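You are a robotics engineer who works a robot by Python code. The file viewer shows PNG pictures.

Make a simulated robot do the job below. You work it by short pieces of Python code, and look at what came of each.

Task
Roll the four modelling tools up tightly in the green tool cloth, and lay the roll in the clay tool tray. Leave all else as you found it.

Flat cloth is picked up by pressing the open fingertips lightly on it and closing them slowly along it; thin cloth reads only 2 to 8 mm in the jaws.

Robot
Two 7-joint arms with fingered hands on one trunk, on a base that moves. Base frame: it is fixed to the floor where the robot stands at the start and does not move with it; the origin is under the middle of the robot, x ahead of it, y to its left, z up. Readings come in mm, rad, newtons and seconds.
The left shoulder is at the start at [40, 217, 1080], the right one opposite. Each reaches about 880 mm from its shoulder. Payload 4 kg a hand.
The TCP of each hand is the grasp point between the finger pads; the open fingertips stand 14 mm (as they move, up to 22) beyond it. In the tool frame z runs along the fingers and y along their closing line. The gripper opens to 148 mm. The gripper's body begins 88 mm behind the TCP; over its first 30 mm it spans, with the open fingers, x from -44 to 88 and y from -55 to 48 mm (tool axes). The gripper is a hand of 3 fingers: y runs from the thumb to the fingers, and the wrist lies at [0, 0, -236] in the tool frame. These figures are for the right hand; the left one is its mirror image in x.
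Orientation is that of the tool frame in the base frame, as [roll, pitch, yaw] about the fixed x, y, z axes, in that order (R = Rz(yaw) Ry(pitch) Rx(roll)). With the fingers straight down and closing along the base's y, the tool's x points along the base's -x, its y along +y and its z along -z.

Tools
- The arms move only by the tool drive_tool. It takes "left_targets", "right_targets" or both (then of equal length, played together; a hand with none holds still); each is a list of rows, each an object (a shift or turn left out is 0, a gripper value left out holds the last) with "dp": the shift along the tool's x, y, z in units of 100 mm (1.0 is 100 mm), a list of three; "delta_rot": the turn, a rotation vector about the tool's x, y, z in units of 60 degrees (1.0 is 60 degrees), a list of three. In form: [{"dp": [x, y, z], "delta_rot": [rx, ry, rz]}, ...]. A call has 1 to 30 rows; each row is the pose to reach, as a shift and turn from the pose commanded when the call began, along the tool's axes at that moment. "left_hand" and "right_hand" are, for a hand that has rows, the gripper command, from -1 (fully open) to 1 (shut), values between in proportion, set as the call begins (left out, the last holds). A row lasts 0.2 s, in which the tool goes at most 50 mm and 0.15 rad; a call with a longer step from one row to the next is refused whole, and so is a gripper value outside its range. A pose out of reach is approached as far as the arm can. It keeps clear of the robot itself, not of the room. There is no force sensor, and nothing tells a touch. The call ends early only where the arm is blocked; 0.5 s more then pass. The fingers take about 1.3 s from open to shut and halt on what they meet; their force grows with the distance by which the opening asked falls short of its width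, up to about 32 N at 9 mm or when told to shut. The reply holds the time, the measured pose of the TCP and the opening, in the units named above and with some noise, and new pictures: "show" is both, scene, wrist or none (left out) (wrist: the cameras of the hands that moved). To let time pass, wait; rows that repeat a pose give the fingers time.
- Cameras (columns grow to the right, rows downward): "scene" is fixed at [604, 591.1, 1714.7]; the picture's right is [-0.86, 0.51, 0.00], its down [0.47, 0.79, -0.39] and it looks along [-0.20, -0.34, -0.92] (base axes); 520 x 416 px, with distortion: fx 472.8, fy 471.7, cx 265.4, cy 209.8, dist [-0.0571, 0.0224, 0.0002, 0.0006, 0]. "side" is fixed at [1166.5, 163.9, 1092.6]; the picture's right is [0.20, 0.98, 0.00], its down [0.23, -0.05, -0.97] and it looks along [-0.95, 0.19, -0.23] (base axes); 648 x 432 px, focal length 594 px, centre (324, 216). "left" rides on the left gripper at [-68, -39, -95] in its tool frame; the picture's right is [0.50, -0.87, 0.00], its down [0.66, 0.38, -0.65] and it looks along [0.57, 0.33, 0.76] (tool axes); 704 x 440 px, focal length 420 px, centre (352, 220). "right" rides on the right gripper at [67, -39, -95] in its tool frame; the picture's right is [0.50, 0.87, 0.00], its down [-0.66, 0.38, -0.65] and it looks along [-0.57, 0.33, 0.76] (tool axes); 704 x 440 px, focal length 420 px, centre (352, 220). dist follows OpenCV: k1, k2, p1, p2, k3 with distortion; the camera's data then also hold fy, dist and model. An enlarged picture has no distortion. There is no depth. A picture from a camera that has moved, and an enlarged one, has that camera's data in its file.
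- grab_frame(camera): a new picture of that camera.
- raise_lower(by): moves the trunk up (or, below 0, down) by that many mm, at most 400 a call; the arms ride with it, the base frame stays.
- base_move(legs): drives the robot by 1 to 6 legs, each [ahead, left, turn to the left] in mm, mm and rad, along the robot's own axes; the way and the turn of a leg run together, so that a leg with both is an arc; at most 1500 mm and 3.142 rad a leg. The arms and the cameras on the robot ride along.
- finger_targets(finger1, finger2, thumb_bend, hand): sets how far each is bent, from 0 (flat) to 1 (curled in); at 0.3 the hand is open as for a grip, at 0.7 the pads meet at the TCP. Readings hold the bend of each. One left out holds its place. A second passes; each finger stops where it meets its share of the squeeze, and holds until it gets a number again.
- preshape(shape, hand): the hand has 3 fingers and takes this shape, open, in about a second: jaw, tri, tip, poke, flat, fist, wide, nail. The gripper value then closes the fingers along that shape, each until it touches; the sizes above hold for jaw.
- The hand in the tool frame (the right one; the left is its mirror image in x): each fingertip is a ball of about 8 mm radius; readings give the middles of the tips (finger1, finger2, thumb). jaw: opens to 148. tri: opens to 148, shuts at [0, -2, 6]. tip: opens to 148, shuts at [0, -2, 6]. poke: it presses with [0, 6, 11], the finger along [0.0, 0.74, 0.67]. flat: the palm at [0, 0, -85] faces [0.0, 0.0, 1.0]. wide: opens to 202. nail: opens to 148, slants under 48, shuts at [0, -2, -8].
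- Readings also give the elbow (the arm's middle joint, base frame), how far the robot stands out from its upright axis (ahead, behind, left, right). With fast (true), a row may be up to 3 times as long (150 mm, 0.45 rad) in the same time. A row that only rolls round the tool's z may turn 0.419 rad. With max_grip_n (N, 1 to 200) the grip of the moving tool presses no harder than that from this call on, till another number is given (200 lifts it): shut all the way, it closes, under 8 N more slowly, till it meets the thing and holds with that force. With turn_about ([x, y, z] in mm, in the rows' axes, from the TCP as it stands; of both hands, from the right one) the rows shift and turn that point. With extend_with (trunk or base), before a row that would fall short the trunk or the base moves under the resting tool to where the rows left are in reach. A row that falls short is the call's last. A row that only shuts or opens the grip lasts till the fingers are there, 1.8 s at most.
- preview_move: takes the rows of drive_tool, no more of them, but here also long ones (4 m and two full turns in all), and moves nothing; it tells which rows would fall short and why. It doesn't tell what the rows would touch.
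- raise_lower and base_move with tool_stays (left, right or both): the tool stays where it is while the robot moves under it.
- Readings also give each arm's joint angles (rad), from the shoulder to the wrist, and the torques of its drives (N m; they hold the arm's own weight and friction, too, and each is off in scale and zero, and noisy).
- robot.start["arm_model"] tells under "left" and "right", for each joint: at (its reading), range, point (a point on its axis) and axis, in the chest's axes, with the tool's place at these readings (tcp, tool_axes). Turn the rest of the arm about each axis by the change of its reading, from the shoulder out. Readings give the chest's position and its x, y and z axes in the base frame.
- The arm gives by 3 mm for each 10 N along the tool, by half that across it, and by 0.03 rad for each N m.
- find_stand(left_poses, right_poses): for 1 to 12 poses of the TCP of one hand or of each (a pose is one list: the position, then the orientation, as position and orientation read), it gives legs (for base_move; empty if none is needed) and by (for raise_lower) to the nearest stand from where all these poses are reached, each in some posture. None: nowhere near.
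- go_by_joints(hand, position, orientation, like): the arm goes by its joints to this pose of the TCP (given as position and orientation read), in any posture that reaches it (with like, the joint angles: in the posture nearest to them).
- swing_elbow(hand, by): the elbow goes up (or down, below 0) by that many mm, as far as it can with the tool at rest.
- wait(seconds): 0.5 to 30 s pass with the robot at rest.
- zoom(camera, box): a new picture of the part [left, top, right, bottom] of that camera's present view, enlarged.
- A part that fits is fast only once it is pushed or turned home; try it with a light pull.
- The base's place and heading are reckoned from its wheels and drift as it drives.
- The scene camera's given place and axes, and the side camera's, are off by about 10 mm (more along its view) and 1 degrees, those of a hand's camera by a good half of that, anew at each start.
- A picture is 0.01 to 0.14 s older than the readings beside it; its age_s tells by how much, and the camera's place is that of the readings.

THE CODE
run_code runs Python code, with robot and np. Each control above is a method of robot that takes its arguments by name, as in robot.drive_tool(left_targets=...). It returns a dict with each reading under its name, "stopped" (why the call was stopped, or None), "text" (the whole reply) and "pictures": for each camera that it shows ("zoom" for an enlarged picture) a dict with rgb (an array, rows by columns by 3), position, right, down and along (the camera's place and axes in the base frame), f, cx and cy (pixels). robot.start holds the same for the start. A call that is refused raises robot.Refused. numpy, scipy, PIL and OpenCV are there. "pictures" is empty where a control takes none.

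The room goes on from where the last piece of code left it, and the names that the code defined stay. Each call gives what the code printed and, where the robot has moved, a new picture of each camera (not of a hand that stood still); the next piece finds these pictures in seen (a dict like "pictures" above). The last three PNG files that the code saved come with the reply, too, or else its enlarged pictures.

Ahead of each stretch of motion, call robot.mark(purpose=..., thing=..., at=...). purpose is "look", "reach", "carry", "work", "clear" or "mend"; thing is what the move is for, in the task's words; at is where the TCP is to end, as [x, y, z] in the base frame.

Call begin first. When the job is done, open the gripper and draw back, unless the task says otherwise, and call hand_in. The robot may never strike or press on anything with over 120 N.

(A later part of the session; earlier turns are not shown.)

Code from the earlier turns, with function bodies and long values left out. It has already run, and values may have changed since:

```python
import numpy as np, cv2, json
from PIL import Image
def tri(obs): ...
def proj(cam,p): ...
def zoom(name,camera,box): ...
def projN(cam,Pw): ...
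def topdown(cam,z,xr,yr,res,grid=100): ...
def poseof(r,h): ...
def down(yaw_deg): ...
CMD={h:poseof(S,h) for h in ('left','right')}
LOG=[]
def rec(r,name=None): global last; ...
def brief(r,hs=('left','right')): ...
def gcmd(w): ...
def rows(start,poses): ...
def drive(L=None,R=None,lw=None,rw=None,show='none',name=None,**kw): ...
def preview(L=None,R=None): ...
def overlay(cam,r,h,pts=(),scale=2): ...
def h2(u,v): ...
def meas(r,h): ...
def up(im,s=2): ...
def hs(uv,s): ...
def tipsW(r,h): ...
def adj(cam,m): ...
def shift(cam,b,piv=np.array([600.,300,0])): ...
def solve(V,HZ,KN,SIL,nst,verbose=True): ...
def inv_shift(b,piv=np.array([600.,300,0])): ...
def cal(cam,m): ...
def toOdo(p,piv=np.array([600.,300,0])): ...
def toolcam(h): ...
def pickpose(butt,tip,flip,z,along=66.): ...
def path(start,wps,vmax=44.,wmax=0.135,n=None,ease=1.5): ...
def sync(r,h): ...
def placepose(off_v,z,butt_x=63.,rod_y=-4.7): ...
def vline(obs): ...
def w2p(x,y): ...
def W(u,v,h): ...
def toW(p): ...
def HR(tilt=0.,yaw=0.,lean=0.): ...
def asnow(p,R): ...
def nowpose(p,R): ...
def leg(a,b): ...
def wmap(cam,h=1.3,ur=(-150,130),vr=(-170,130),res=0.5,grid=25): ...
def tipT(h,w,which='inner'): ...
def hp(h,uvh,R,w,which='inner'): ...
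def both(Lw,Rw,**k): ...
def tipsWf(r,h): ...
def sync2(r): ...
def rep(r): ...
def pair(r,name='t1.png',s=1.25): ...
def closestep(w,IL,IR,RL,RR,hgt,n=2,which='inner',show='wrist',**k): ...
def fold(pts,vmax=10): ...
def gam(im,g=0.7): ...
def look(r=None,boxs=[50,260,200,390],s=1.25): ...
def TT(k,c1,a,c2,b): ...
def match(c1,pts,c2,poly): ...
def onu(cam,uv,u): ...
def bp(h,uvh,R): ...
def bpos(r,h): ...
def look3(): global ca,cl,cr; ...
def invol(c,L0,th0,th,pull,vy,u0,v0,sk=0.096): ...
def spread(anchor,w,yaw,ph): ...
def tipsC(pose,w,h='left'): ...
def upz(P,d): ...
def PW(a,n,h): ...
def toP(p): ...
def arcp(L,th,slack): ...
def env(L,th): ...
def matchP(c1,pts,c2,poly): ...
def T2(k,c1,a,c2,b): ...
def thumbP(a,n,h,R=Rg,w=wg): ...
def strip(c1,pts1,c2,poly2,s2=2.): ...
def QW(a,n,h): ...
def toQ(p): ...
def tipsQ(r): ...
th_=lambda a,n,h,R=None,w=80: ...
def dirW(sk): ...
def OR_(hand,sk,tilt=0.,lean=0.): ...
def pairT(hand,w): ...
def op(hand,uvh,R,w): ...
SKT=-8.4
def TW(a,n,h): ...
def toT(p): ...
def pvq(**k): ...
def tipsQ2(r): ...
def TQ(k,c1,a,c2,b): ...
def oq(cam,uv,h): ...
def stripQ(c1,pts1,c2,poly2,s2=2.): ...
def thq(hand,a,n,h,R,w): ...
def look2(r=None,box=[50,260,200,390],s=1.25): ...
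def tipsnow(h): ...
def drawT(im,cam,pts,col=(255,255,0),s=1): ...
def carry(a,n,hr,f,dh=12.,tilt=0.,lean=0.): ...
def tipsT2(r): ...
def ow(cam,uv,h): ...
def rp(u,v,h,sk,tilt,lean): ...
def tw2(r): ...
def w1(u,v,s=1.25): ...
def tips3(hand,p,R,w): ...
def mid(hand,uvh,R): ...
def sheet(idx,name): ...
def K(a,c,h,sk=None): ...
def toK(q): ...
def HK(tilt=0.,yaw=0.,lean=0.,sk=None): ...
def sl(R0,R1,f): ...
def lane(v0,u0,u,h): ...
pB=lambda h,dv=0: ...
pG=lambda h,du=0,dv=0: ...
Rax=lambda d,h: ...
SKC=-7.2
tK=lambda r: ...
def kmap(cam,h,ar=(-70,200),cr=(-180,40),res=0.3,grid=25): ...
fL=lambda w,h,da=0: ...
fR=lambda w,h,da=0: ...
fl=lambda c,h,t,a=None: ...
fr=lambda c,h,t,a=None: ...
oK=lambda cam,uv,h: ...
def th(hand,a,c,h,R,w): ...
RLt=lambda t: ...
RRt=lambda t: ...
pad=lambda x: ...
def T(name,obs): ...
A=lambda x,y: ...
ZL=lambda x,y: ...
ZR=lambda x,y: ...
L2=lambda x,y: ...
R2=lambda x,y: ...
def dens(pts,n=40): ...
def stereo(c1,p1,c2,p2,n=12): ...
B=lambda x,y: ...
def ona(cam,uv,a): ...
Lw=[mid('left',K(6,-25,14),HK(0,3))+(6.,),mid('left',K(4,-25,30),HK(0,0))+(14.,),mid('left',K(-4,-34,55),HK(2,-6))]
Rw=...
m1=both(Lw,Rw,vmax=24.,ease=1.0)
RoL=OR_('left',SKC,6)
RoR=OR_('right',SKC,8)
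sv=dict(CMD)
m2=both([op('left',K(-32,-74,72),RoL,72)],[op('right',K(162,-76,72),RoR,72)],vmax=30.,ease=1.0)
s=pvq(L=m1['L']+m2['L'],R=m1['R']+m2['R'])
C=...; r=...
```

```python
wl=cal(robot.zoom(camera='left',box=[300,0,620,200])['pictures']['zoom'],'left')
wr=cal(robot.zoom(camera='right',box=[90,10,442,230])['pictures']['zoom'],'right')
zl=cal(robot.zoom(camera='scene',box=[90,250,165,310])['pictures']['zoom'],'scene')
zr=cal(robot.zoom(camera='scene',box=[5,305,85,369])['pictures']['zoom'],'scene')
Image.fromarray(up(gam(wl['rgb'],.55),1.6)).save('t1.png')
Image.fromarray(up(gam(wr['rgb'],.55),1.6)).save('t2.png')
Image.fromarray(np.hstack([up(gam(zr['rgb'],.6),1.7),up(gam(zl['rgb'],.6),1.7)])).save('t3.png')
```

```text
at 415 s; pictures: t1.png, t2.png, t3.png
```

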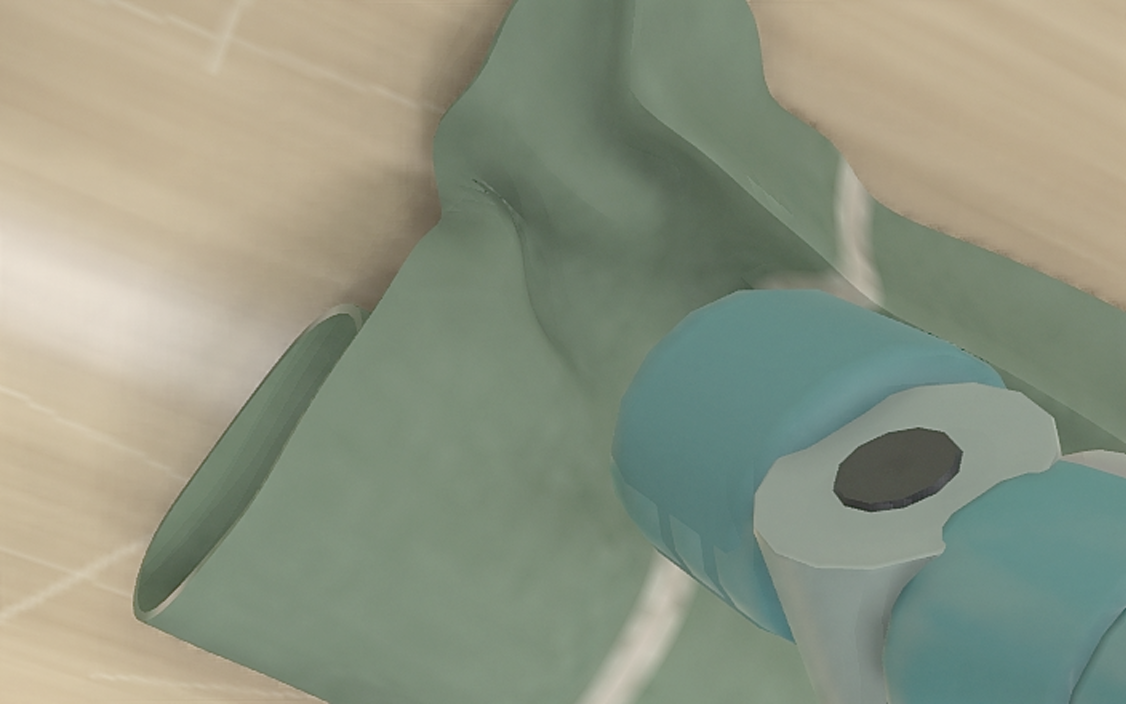

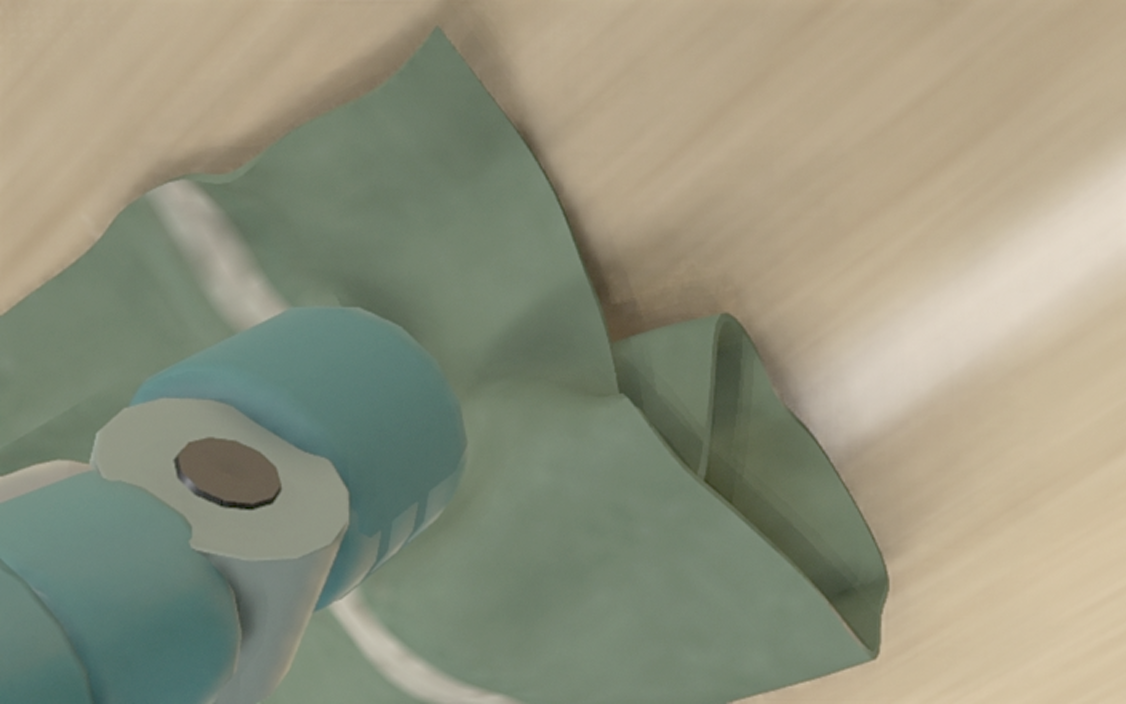

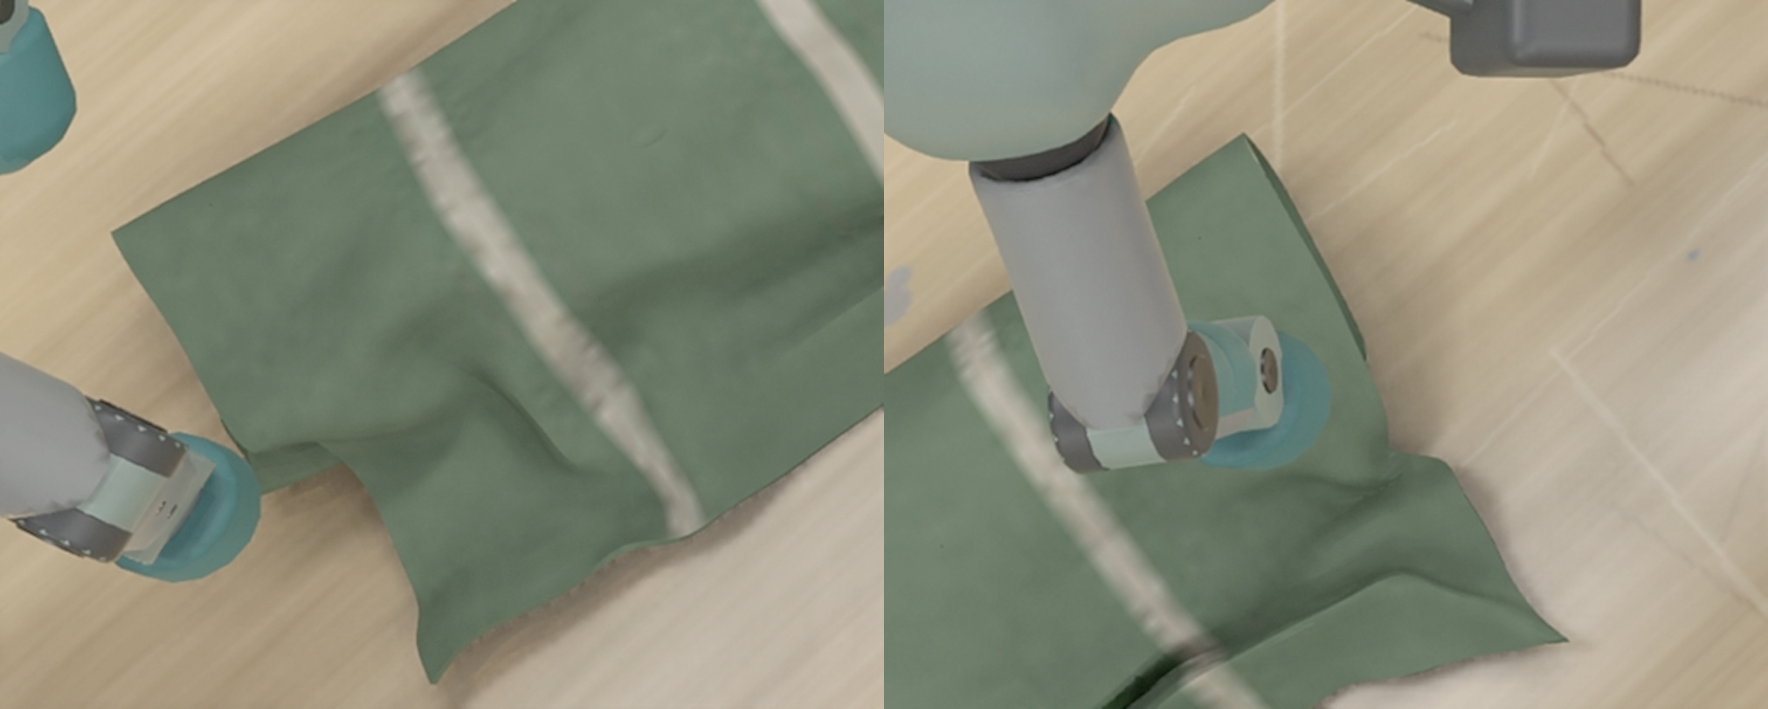

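```python
T('L front',[(wl,B(140,617)),(zl,ZL(1245,134))])
T('L back fold',[(wl,B(352,305)),(zl,ZL(1365,355))])
T('L kink',[(wl,B(441,220)),(zl,ZL(1390,450))])
T('L bump',[(wl,B(437,135)),(zl,ZL(1447,463))])
T('L ridge kink',[(wl,B(637,97)),(zl,ZL(1395,572))])
T('s1 hem',[(wl,B(852,178)),(C['scene'],h2(778,460))])
T('s1 ridge',[(wl,B(862,288)),(C['scene'],h2(745,425))])
print('L top edge'); stereo(wl,[B(150,615),B(230,530),B(300,420),B(370,310),B(441,220)],zl,[ZL(1247,140),ZL(1262,190),ZL(1310,275),ZL(1362,355),ZL(1390,450)],n=7)
print('L bottom edge',[oK(wl,B(*q),1.5) for q in [(140,570),(190,470),(250,395),(300,335)]])
T('R front',[(wr,B(877,657)),(zr,ZR(112,233))])
T('R kink',[(wr,B(620,393)),(zr,ZR(247,453))])
T('R corner',[(wr,B(438,28)),(zr,ZR(435,684))])
T('s3 hem',[(wr,B(170,185)),(zr,ZR(685,538))])
print('R side edge'); stereo(wr,[B(877,657),B(800,570),B(705,482),B(620,393),B(605,310),B(560,200),B(438,28)],zr,[ZR(112,233),ZR(175,330),ZR(220,410),ZR(247,453),ZR(315,443),ZR(355,470),ZR(410,570),ZR(420,640),ZR(435,684)],n=12)
print('R back fold',[oK(wr,B(727,316),h) for h in (3,8,13)],'bottom edge',[oK(wr,B(*q),1.5) for q in [(785,400),(850,490),(888,580)]])
print('s1'); stereo(C['left'],[w1(545,273),w1(575,262),w1(600,235),w1(613,203)],C['scene'],[h2(608,228),h2(640,275),h2(690,350),h2(735,410)],n=6)
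print('mid'); stereo(C['left'],[w1(655,332),w1(690,313),w1(722,280)],C['scene'],[h2(417,340),h2(450,392),h2(490,445),h2(545,530)],n=5)
print('s3'); stereo(C['right'],[w1(1230-880,298),w1(1190-880,290),w1(1150-880,275),w1(1127-880,250)],C['scene'],[h2(217,465),h2(250,530),h2(300,600),h2(340,650)],n=6)
```

```text
L front [-45.  -98.1  13.9] [0.1 0.1]
L back fold [-42.1 -54.4  12.1] [0.8 0.8]
L kink [-36.2 -42.8   2.5] [0.1 0.1]
L bump [-42.3 -35.4   3.3] [0.2 0.2]
L ridge kink [-27.8 -22.   10.7] [0.5 0.5]
s1 hem [  3.5 -16.6   0.6] [0.4 0.4]
s1 ridge [  3.9 -24.9  16.4] [0.3 0.3]
L top edge
   [-44.9 -95.8  16.9] 0.1
   [-42.4 -86.5  15.1] 0.0
   [-41.9 -76.2  16.1] 0.0
   [-41.5 -67.1  14.8] 0.0
   [-41.4 -58.   14.5] 0.0
   [-39.3 -50.3   9. ] 0.0
   [-36.2 -42.8   2.5] 0.1
L bottom edge [[-44.6, -98.2, 1.5], [-45.9, -82.9, 1.5], [-44.3, -71.0, 1.5], [-42.9, -61.9, 1.5]]
R front [ 169.7 -104.9   22.3] [0.5 0.5]
R kink [164.1 -54.6  31.8] [0.1 0.1]
R corner [162.3 -11.9   9.7] [1. 1.]
s3 hem [119.6  -9.    7.5] [1.2 1.2]
R side edge
   [ 169.7 -104.9   22.3] 0.5
   [168.5 -94.5  23.3] 0.1
   [167.3 -84.3  25. ] 0.1
   [166.1 -74.1  27.8] 0.0
   [165.2 -64.9  30.2] 0.1
   [164.3 -56.3  31.8] 0.1
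   [158.9 -52.3  11.3] 0.0
   [159.3 -44.6   5.4] 0.1
   [160.2 -36.4   2.6] 0.0
   [160.7 -28.    4.7] 0.0
   [161.7 -20.1   8.4] 0.1
   [162.2 -12.8  10.6] 0.0
R back fold [[171.3, -59.3, 3.0], [172.8, -58.2, 8.0], [174.2, -57.1, 13.0]] bottom edge [[171.6, -73.6, 1.5], [172.8, -89.8, 1.5], [170.6, -105.5, 1.5]]
s1
   [  7.7 -97.8  11.9] 0.6
   [  6.3 -88.1  21.2] 0.0
   [  5.4 -79.4  26.3] 0.0
   [  5.  -72.   27.5] 0.0
   [  5.2 -65.9  24.9] 0.1
   [  5.6 -60.3  20.4] 0.0
mid
   [ 63.8 -99.2  16.1] 0.2
   [ 62.8 -89.7  20.1] 0.0
   [ 61.9 -81.   23.3] 0.0
   [ 61.4 -72.7  23.3] 0.0
   [ 60.6 -64.9  23.7] 0.1
s3
   [ 123.2 -102.8   13. ] 0.7
   [121.2 -93.9  20.7] 0.0
   [119.6 -85.2  27.4] 0.1
   [118.5 -76.7  32.5] 0.1
   [117.6 -68.8  35. ] 0.0
   [117.  -61.2  34.6] 0.0
at 415 s; pictures: none, as the robot has not moved
```

```python
t0=0
for i,(n,r_) in enumerate(LOG):
    if 'time_s' in r_:
        print(i,n,r_['time_s'],round(r_['time_s']-t0,1),r_.get('left_grip_width'),r_.get('right_grip_width')); t0=r_['time_s']
```

```text
0 hoverY 4.1 4.1 45.6 147.7
1 downY 5.4 1.3 45.7 147.7
2 closeY 7.0 1.6 15.9 147.7
3 liftY 8.5 1.5 13.9 147.7
4 base1 10.4 1.9 13.9 147.7
5 hoverPY 13.1 2.7 13.9 147.7
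6 placeY 14.2 1.1 13.9 147.7
7 openY 15.2 1.0 44.1 147.7
8 atR 19.6 4.4 45.1 147.7
9 closeR 20.8 1.2 22.9 147.7
10 hoverPR 24.9 4.1 0.0 147.7
11 atG 27.4 2.5 43.0 147.7
12 closeG 28.6 1.2 19.6 147.7
13 liftG 30.5 1.9 18.3 147.7
14 hoverPG 32.7 2.2 18.3 147.7
15 placeG 33.7 1.0 19.1 147.7
16 openG 34.8 1.1 43.8 147.7
17 atB 38.0 3.2 44.8 147.7
18 closeB 39.3 1.3 22.8 147.7
19 liftB 41.1 1.8 20.7 147.7
20 hoverPB 44.1 3.0 20.7 147.7
21 placeB 45.1 1.0 20.7 147.7
22 openB 46.0 0.9 43.6 147.7
23 atR2 50.1 4.1 44.4 147.7
24 closeR2 51.3 1.2 18.1 147.7
25 liftR 53.1 1.8 17.8 147.7
26 hoverPR2 56.8 3.7 17.8 147.7
27 placeR 58.2 1.4 17.8 147.7
28 openR 59.2 1.0 45.1 147.7
29 raise 61.6 2.4 45.1 147.7
30 ready 66.4 4.8 37.7 35.7
31 base2 73.2 6.8 37.7 35.7
32 hoverF1 74.9 1.7 37.7 35.7
33 pressF1 76.4 1.5 38.6 36.2
34 close28 77.4 1.0 28.8 25.2
35 close19 79.0 1.6 21.7 18.9
36 closeL0 81.8 2.8 0.0 19.4
37 pressR2 85.0 3.2 0.0 38.2
38 closeR0 86.9 1.9 0.0 0.9
39 ease 88.9 2.0 0.0 0.2
40 lift1 91.5 2.6 0.0 0.2
41 pressL2 93.6 2.1 35.2 0.2
42 closeL2 101.3 7.7 0.0 0.2
43 easeL2 102.2 0.9 0.0 0.2
44 liftL2 106.4 4.2 0.0 0.2
45 liftL3 114.9 8.5 0.0 0.2
46 foldA 117.2 2.3 0.0 0.2
47 foldB 120.2 3.0 0.0 0.2
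48 foldC 122.2 2.0 0.0 0.2
49 unfold 124.9 2.7 0.0 0.2
50 prepush 127.2 2.3 0.0 47.6
51 push1 129.0 1.8 0.0 47.9
52 None 130.6 1.6 0.0 47.9
53 astride 132.6 2.0 0.0 25.4
54 bite 133.6 1.0 0.0 4.8
55 liftedge 135.7 2.1 0.0 0.0
56 astride2 145.6 9.9 0.0 22.3
57 bite2 147.0 1.4 0.0 0.0
58 liftcorner 149.3 2.3 0.0 0.0
59 taut 150.8 1.5 0.0 0.0
60 sling1 152.1 1.3 0.0 0.0
61 sling2 153.4 1.3 0.0 0.0
62 sling3 155.2 1.8 0.0 0.0
63 swing1 157.6 2.4 0.0 0.0
64 prepush 160.6 3.0 48.5 0.0
65 push2a 163.5 2.9 52.0 0.0
66 None 164.6 1.1 52.0 0.0
67 prespread 167.5 2.9 22.9 0.0
68 None 168.2 0.7 22.9 0.0
69 spread1 169.3 1.1 43.5 0.0
70 spread2 170.9 1.6 71.3 0.0
71 None 172.5 1.6 67.7 0.0
72 laycorner 175.5 3.0 44.2 0.0
73 None 177.0 1.5 44.2 15.9
74 hoverT 178.6 1.6 44.2 45.4
75 iron1 182.6 4.0 44.2 45.6
76 pressT 184.2 1.6 45.3 45.4
77 closeT 186.4 2.2 0.1 0.2
78 easeT 188.0 1.6 0.1 0.2
79 tailup 193.3 5.3 0.1 0.2
80 tailover 200.2 6.9 0.1 0.2
81 release tail 217.1 16.9 29.4 27.0
82 over bundle 219.8 2.7 79.5 27.0
83 down on bundle 221.1 1.3 79.5 27.0
84 grip bundle 222.6 1.5 53.0 27.0
85 lift bundle 226.8 4.2 43.7 27.0
86 down on bundle 2 230.3 3.5 79.7 27.0
87 sink 231.1 0.8 79.6 27.0
88 grip bundle 2 233.0 1.9 49.7 27.0
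89 test lift 2 235.9 2.9 42.6 27.0
90 over ends 238.6 2.7 71.3 84.0
91 thumbs on tail 240.7 2.1 71.3 84.0
92 snug tail 242.3 1.6 70.9 83.9
93 centre on ends 243.7 1.4 72.6 84.1
94 pinch right end 245.3 1.6 72.6 42.0
95 pinch left end 248.7 3.4 44.0 0.3
96 raise left for pinch 257.8 9.1 32.9 0.3
97 test lift 3 259.5 1.7 33.1 0.3
98 carry to tray 268.2 8.7 31.5 0.3
99 drag back 272.7 4.5 71.8 0.3
100 release right end 274.6 1.9 71.8 60.0
101 tips on strip 277.1 2.5 26.4 27.5
102 draw tail out 278.9 1.8 26.3 26.9
103 press tail 280.9 2.0 26.4 27.0
104 pinch tail 282.9 2.0 0.1 0.0
105 lift tail 285.3 2.4 0.1 0.0
106 press tail L 287.3 2.0 39.1 0.0
107 pinch tail L 289.6 2.3 0.0 0.0
108 press tail R 291.7 2.1 0.0 33.8
109 pinch tail R 293.9 2.2 0.0 0.0
110 lift tail 2 295.8 1.9 0.0 0.0
111 open outer layer 302.7 6.9 0.0 0.0
112 to push start 313.1 10.4 69.8 63.9
113 unroll far flap 315.1 2.0 69.8 63.9
114 to near hem 317.7 2.6 69.8 43.1
115 unroll near 1 320.5 2.8 69.9 85.7
116 pin for spread 322.4 1.9 69.9 23.9
117 spread near corner 324.1 1.7 69.9 147.9
118 draw cloth back 326.6 2.5 69.9 146.9
119 smooth wrinkle 327.8 1.2 69.9 147.7
120 behind R+Y 329.1 1.3 69.9 147.7
121 push R+Y 332.2 3.1 70.0 66.2
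122 behind G 334.2 2.0 70.0 66.2
123 push G 336.6 2.4 70.0 66.2
124 over row 338.8 2.2 70.0 69.7
125 slide row 340.8 2.0 35.4 69.8
126 square row 342.1 1.3 35.4 56.5
127 let go row 342.7 0.6 35.4 69.1
128 over B 345.4 2.7 35.4 69.4
129 at B2 346.6 1.2 35.9 69.4
130 close B2 348.8 2.2 19.2 69.4
131 lift B2 350.4 1.6 19.3 69.4
132 B over groove 352.2 1.8 19.3 69.4
133 B down 352.9 0.7 19.3 69.4
134 B released 355.2 2.3 38.0 69.4
135 astride pile 357.0 1.8 89.5 69.4
136 close gaps 359.4 2.4 55.0 69.4
137 hold row 360.6 1.2 50.4 69.4
138 slide pile 362.4 1.8 50.0 69.4
139 let go pile 365.0 2.6 68.2 69.4
140 over flap corners 367.4 2.4 33.9 34.0
141 press flap 368.7 1.3 34.3 33.7
142 close flap 370.7 2.0 0.0 0.0
143 ease flap 371.4 0.7 0.0 0.0
144 raise flap 373.3 1.9 0.0 0.0
145 flap over 375.1 1.8 0.0 0.0
146 flap down 376.7 1.6 0.0 0.0
147 flap release 378.8 2.1 14.5 14.7
148 astride near hem 381.1 2.3 30.1 30.2
149 close left on near hem 382.9 1.8 0.0 30.2
150 right two finger pinch 384.3 1.4 0.0 12.3
151 lift near hem 389.8 5.5 0.0 12.6
152 outer layer over 399.1 9.3 0.0 13.1
153 outer layer down 407.2 8.1 0.0 13.1
154 snug pull 410.9 3.7 0.0 13.1
155 release outer hem 413.2 2.3 25.0 28.0
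156 over ends 414.8 1.6 72.0 71.7
at 415 s; pictures: none, as the robot has not moved
```

```python
def hold(cen,sk,h,half,tl=0,tr=0,ll=0,lr=0,hr=None,w=0):
    d=np.array([np.cos(np.radians(sk)),np.sin(np.radians(sk))]); c=np.array(cen[:2],float)
    l=c-half*d; r_=c+half*d
    return op('left',(l[0],l[1],h),OR_('left',sk,tl,ll),w),op('right',(r_[0],r_[1],h if hr is None else hr),OR_('right',sk,tr,lr),w)
for aT in (0,5,10):
  for n_,h_ in ((-105,70),(-50,52),(0,40),(0,16),(10,16)):
    res=None
    for tr,lr in ((0,0),(0,6),(5,6),(5,10),(8,10),(8,14),(10,16),(14,16),(14,20)):
        l,r_=hold(TW(aT,n_,0),SKT,h_,92,0,tr,0,lr)
        mv=both([l],[r_],vmax=44.)
        s=pvq(**mv)
        if s.startswith('every'): res=(tr,lr); break
    print(aT,n_,h_,res if res else s)
```

```text
0 -105 70 (0, 0)
0 -50 52 (0, 0)
0 0 40 (5, 6)
0 0 16 (5, 6)
0 10 16 (5, 6)
5 -105 70 (0, 0)
5 -50 52 (0, 0)
5 0 40 (0, 6)
5 0 16 (0, 6)
5 10 16 (5, 6)
10 -105 70 (0, 0)
10 -50 52 (0, 0)
10 0 40 (0, 6)
10 0 16 (0, 6)
10 10 16 (0, 6)
at 415 s; pictures: scene, side
```

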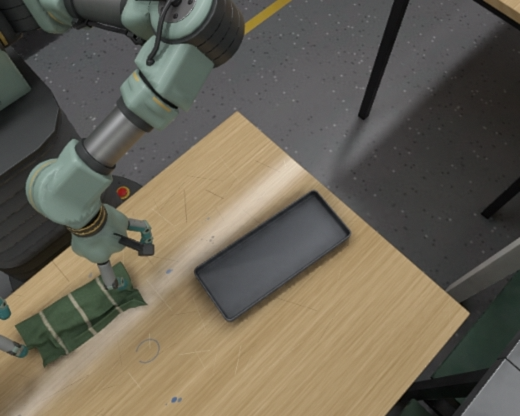

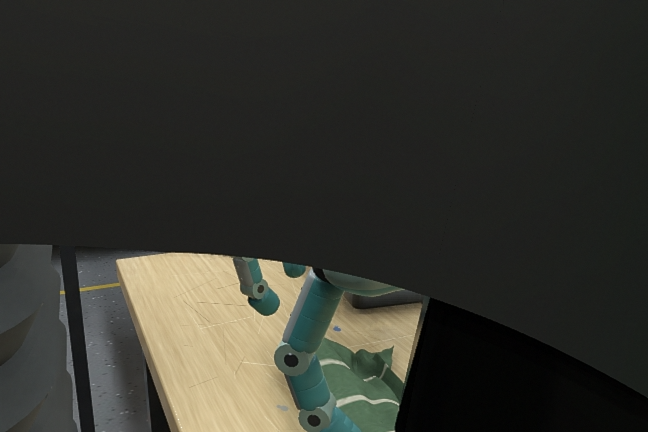

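```python
RoL=OR_('left',SKC,0); RoR=OR_('right',SKC,0)
Lw=[op('left',K(-31,-74.5,42),RoL,72),op('left',K(-31,-74.5,13),RoL,72)+(13.,)]
Rw=[op('right',K(159,-80,44),RoR,72),op('right',K(159,-80,13),RoR,72)+(13.,)]
mv=both(Lw,Rw,vmax=20.)
s=pvq(**mv); print(s,len(mv['L']))
if s.startswith('every'):
    robot.mark(purpose='reach',thing='ends of the roll',at=Rw[-1][0].tolist())
    r=drive(**mv,show='wrist',name='astride ends')
    print(tK(r),r['left_bend'],r['right_bend'])
    C=look2(r,box=[10,245,160,365])
```

```text
every row is in reach 6
{'left': [[-95.9, -73.1, 12.4], [-30.6, -111.9, 13.3], [-29.2, -35.7, 12.8]], 'right': [[225.6, -80.0, 13.2], [159.7, -117.8, 12.7], [159.3, -42.2, 12.7]]} [0.51, 0.51, 0.51] [0.51, 0.51, 0.51]
at 416 s; pictures: scene, right, left, side, t1.png, t2.png
```

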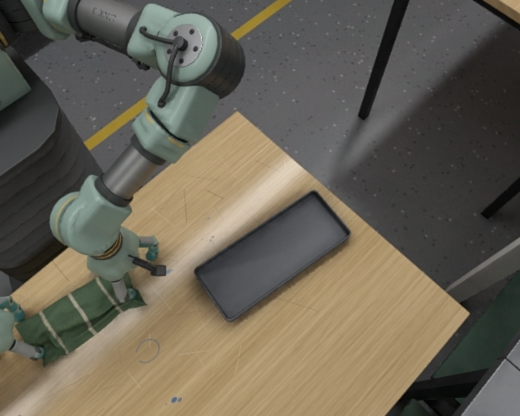

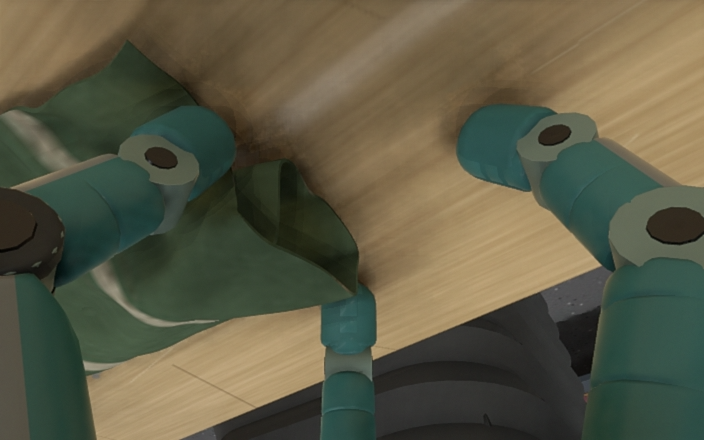

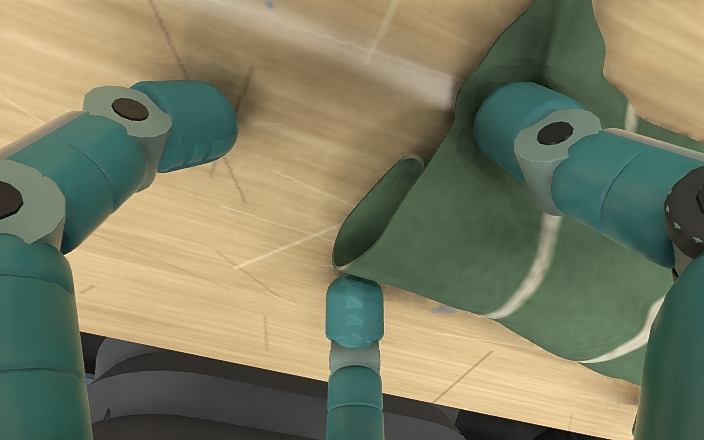

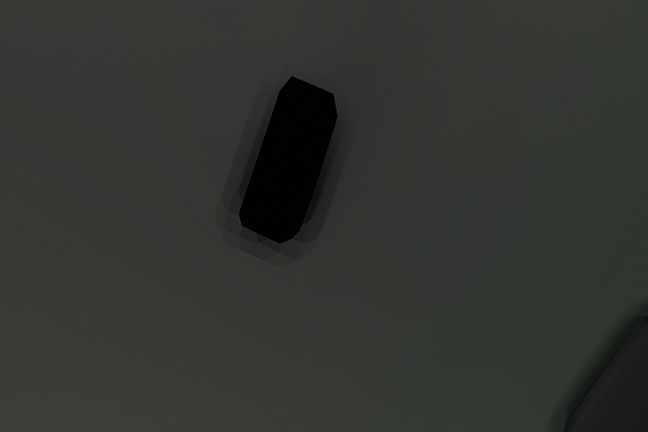

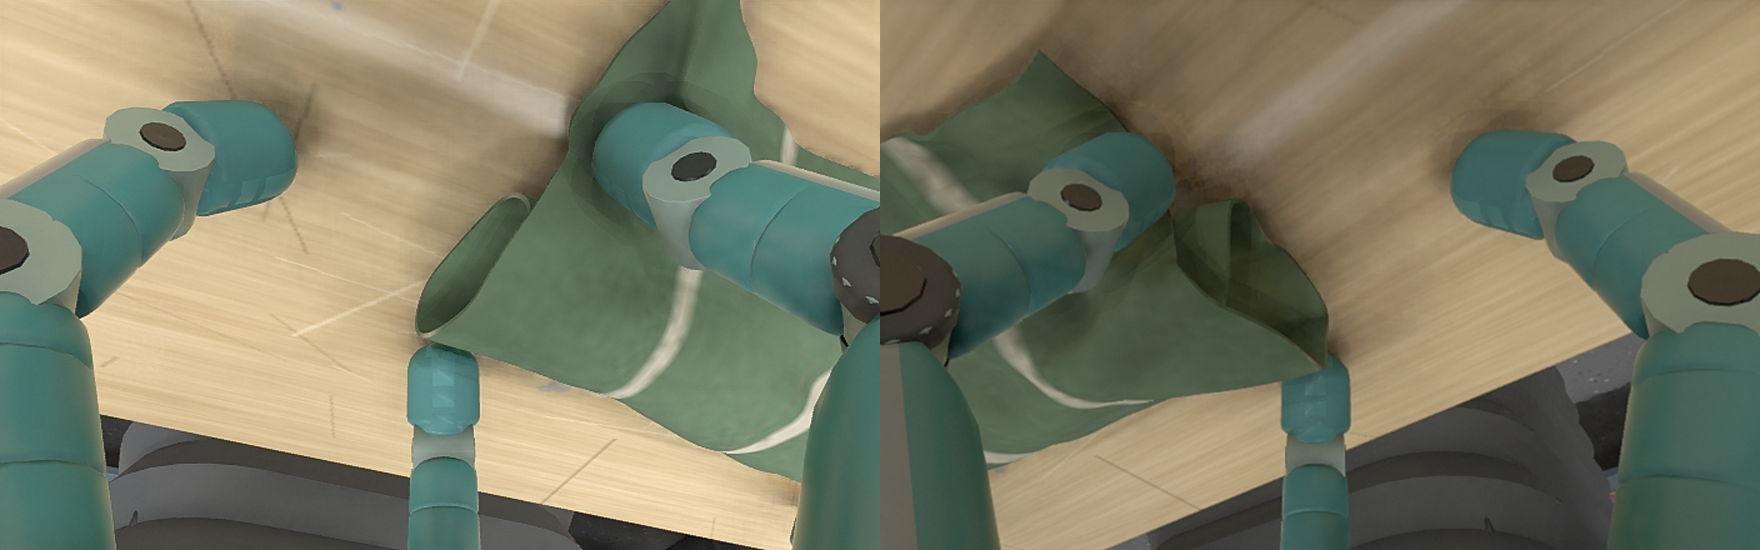

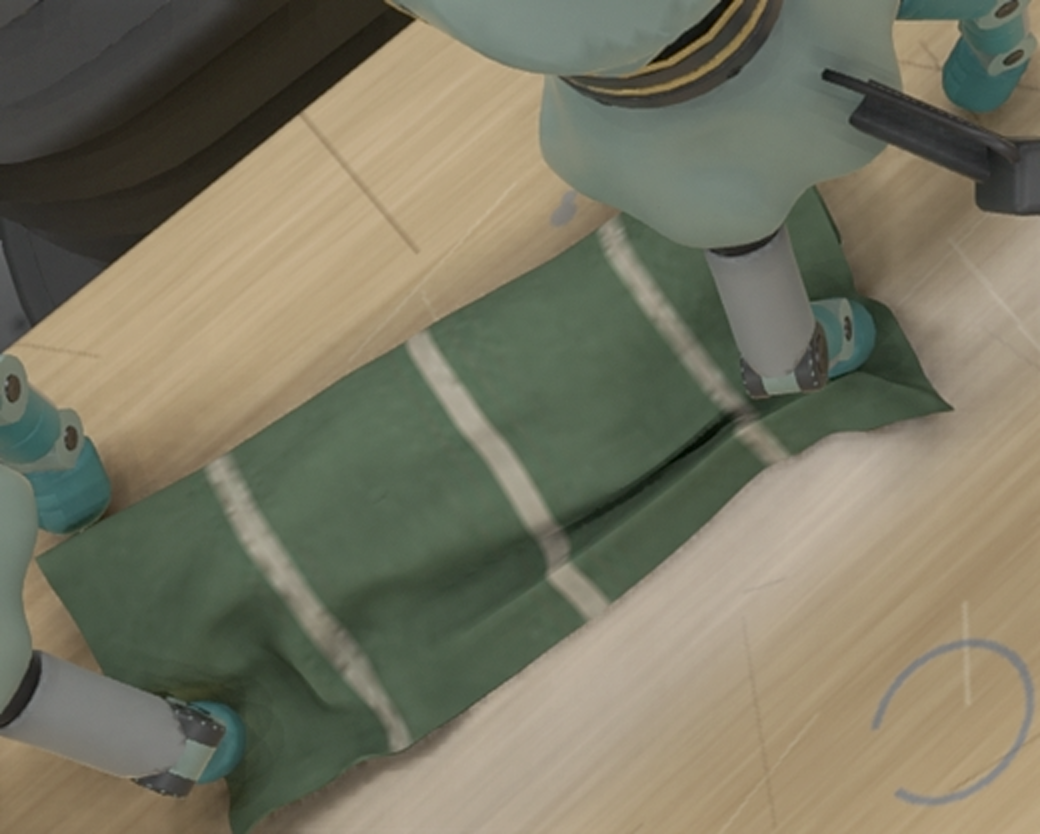

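```python
def closing(hand,R,a0,a1,c0,c1,h0,h1,w0,w1_,n):
    out=[]
    for k in range(1,n+1):
        f=k/n; out.append(op(hand,K(a0+(a1-a0)*f,c0+(c1-c0)*f,h0+(h1-h0)*f),R,w0+(w1_-w0)*f))
    return out
mv=dict(L=closing('left',RoL,-31,-31.5,-74.5,-77.5,13,12.5,72,28,8),R=closing('right',RoR,159,157,-80,-80,13,12.5,72,28,8))
robot.mark(purpose='reach',thing='ends of the roll',at=mv['R'][-1][0].tolist())
r=drive(**mv,lw=28,rw=28,max_grip_n=12,show='wrist',name='close ends 1')
print(tK(r),r['left_grip_width'],r['right_grip_width'],r['time_s'])
C=look2(r,box=[10,245,160,365])
```

```text
{'left': [[-59.3, -79.4, 14.2], [-36.8, -92.5, 14.8], [-36.8, -66.1, 13.6]], 'right': [[183.1, -80.3, 13.1], [159.8, -93.2, 13.0], [159.1, -65.3, 12.6]]} 19.9 19.6 418.6
at 419 s; pictures: scene, right, left, side, t1.png, t2.png
```

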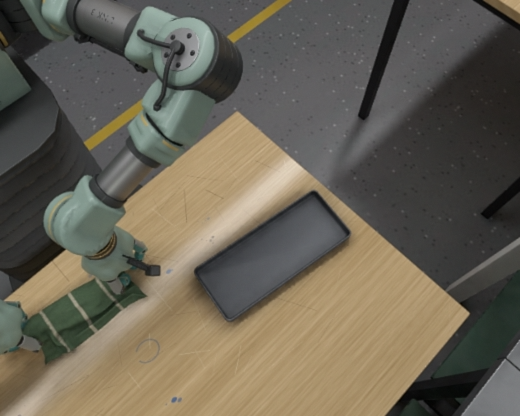

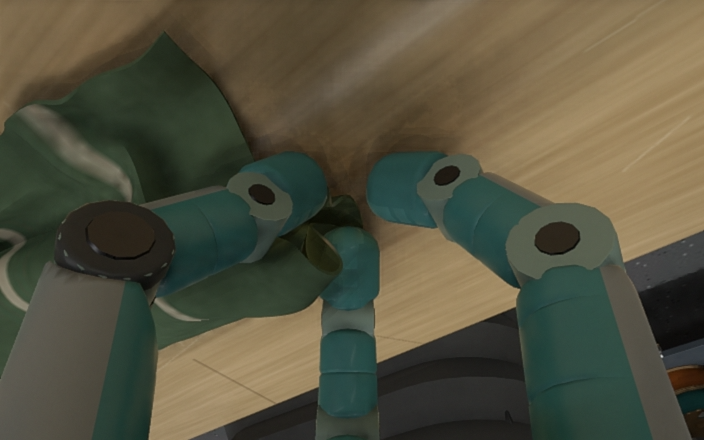

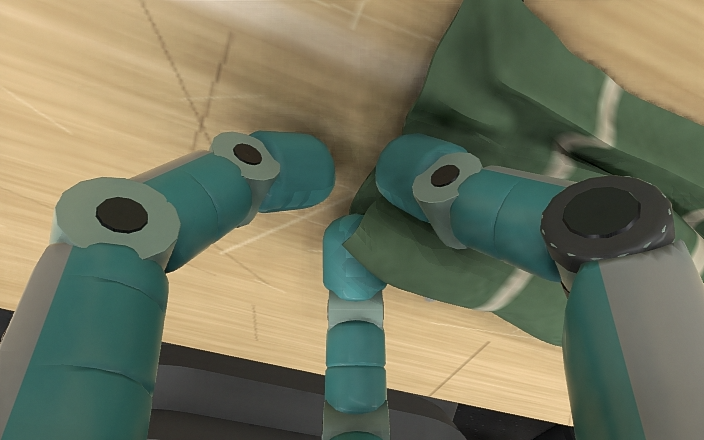

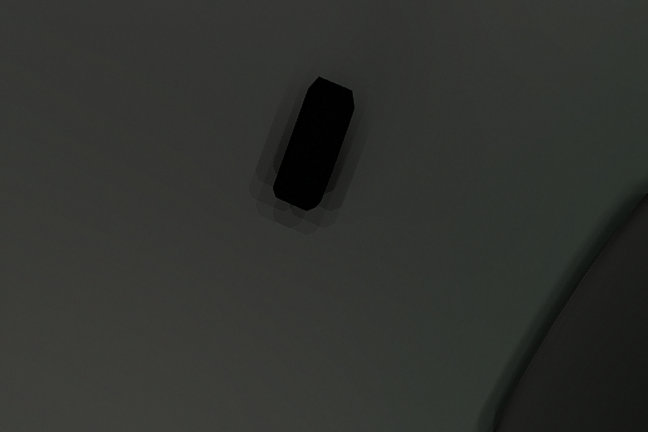

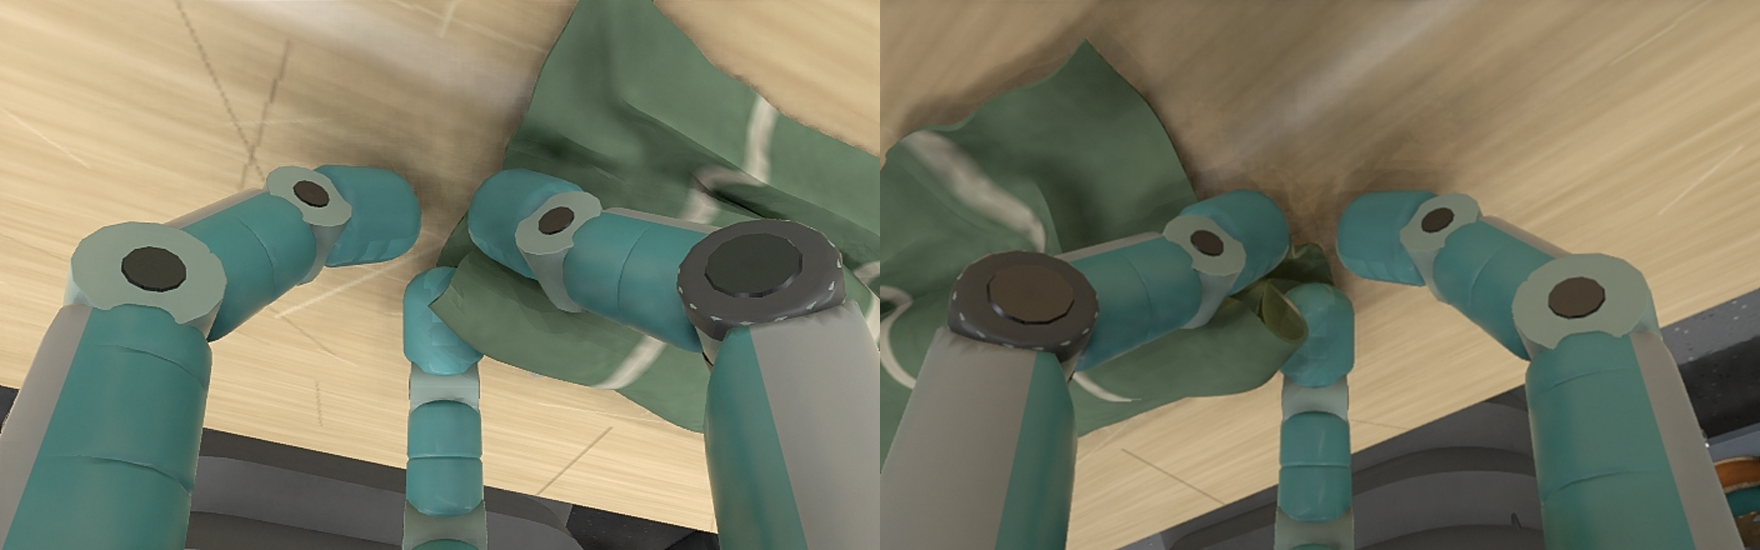

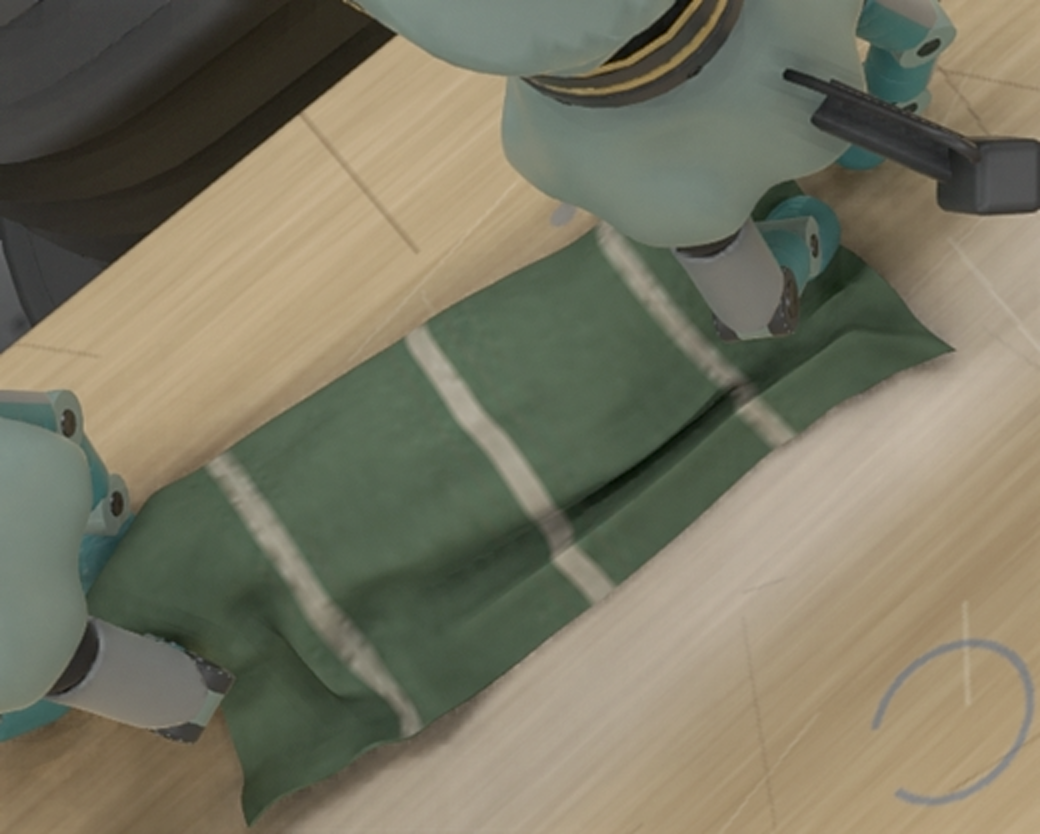

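```python
g=robot.zoom(camera='left',box=[270,110,510,320]); print([k for k in g.keys()][:40]); print(g['text'][:500])
wl=cal(g['pictures']['zoom'],'left')
wr=cal(robot.zoom(camera='right',box=[200,130,440,340])['pictures']['zoom'],'right')
Image.fromarray(up(gam(wl['rgb'],.5),1.6)).save('t1.png')
Image.fromarray(up(gam(wr['rgb'],.45),1.6)).save('t2.png')
print(r['left_bend'],r['right_bend'],r['left_fingertips'],r['right_fingertips'])
print(toK(toW(r['left_position'])).round(1),toK(toW(CMD['left'][0])).round(1),toK(toW(r['right_position'])).round(1),toK(toW(CMD['right'][0])).round(1))
```

```text
['stopped', 'text', '2.10 times; it has an f, cx and cy of its own', 'pictures']
2.10 times; it has an f, cx and cy of its own
[0.67, 0.67, 0.65] [0.67, 0.67, 0.65] [[-13.1, 8.0, 4.2], [13.0, 8.0, 3.6], [-0.3, -14.8, 4.7]] [[13.1, 8.5, 4.1], [-13.5, 8.0, 4.1], [-0.1, -16.5, 4.5]]
[-43.9 -79.4  18.6] [-42.5 -77.5  18.5] [168.  -79.2  16.5] [168.  -80.   18.5]
at 419 s; pictures: t1.png, t2.png
```

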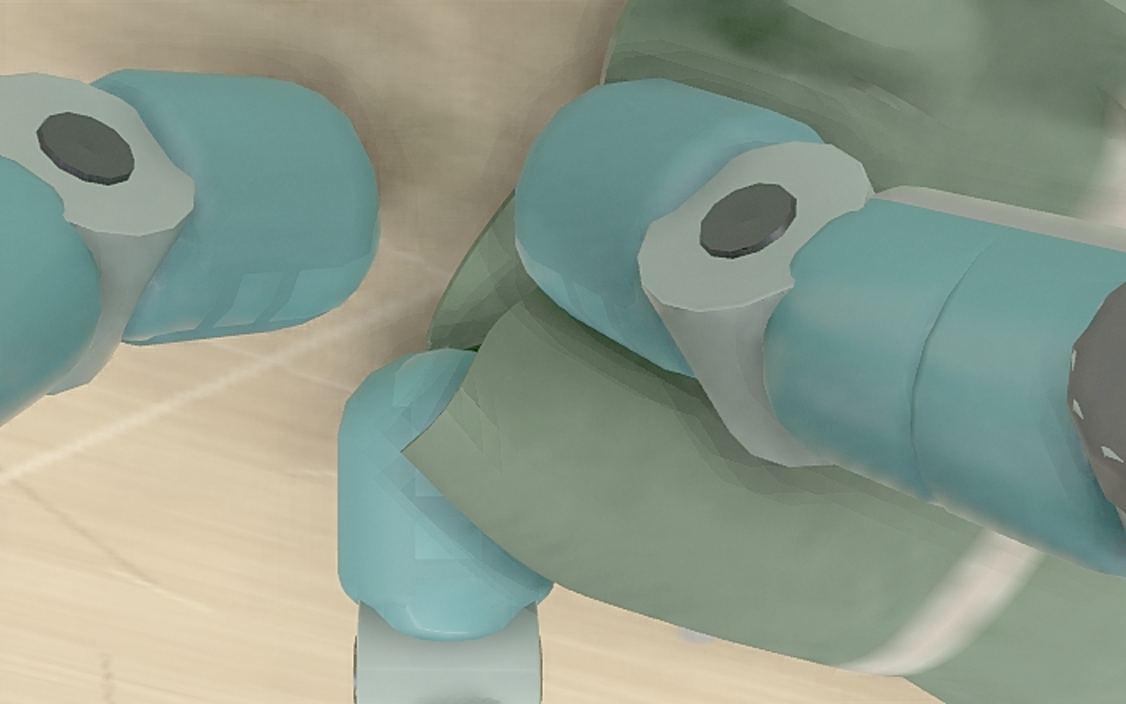

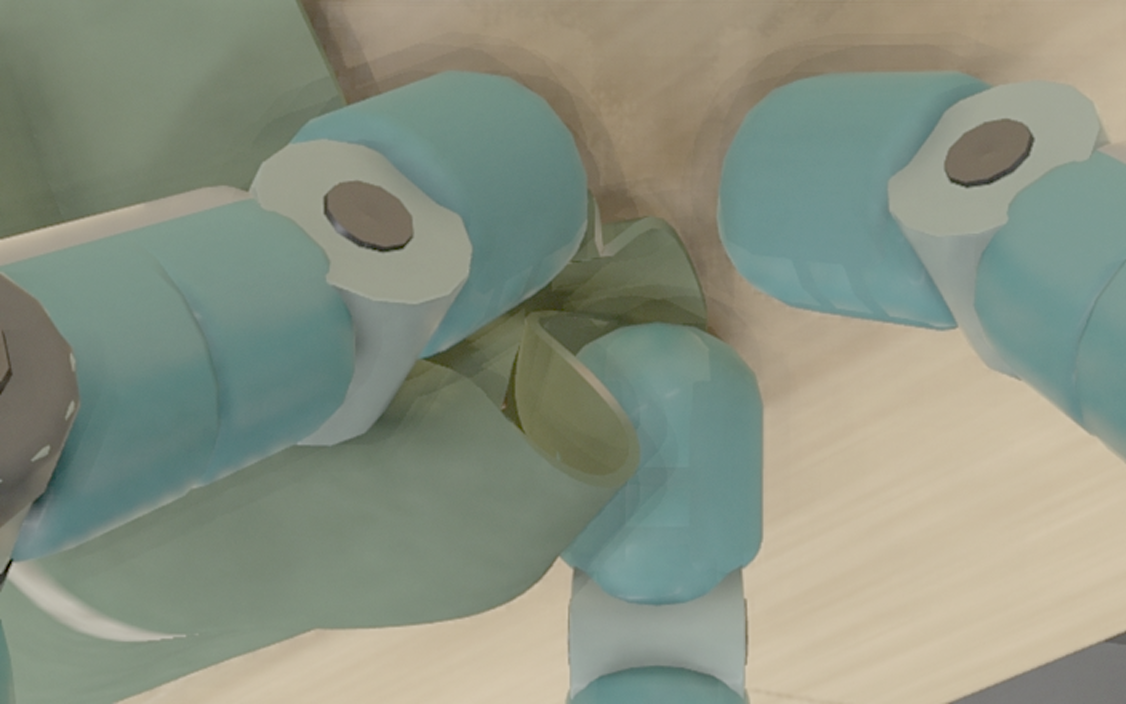

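```python
def px(cam,k):
    u,v=projN(cam,W(*K(*k))[None,:]); return (round(float(u[0])*1.6),round(float(v[0])*1.6))
im=up(gam(wl['rgb'],.5),1.6).copy()
for a,col in ((-36.8,(255,0,0)),(-42,(255,255,0)),(-47,(0,0,255)),(-30,(255,0,255))):
    for h in (3,14,25,35):
        p=px(wl,(a,-79.3,h)); cv2.circle(im,p,4,col,-1); cv2.putText(im,f'{a:.0f},{h}',(p[0]+4,p[1]-4),0,0.4,col,1)
Image.fromarray(im).save('t1.png')
im=up(gam(wr['rgb'],.45),1.6).copy()
for a,col in ((159.5,(255,0,0)),(165,(255,255,0)),(170,(0,0,255)),(153,(255,0,255))):
    for h in (3,13,25,35):
        p=px(wr,(a,-79.3,h)); cv2.circle(im,p,4,col,-1); cv2.putText(im,f'{a:.0f},{h}',(p[0]+4,p[1]-4),0,0.4,col,1)
Image.fromarray(im).save('t2.png')
print('L',[oK(wl,B(430,345),h) for h in (2,8)],[oK(wl,B(402,450),h) for h in (25,35,42)],[oK(wl,B(512,192),h) for h in (2,8)],[oK(wl,B(605,80),h) for h in (2,8)])
print('R',[oK(wr,B(695,270),h) for h in (2,8,14)],[oK(wr,B(635,455),h) for h in (25,35,42)],[oK(wr,B(530,315),h) for h in (20,30)],[oK(wr,B(340,100),h) for h in (2,8)])
```

```text
L [[-39.1, -91.0, 2.0], [-41.6, -86.6, 8.0]] [[-45.0, -85.0, 25.0], [-49.5, -76.4, 35.0], [-52.7, -70.4, 42.0]] [[-41.5, -71.9, 2.0], [-43.8, -68.6, 8.0]] [[-40.7, -58.5, 2.0], [-43.0, -55.9, 8.0]]
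R [[166.6, -87.9, 2.0], [168.9, -83.6, 8.0], [171.2, -79.4, 14.0]] [[160.7, -86.9, 25.0], [166.3, -78.0, 35.0], [170.1, -71.7, 42.0]] [[159.1, -72.3, 20.0], [164.5, -65.5, 30.0]] [[148.7, -54.8, 2.0], [152.1, -52.4, 8.0]]
at 419 s; pictures: t1.png, t2.png
```

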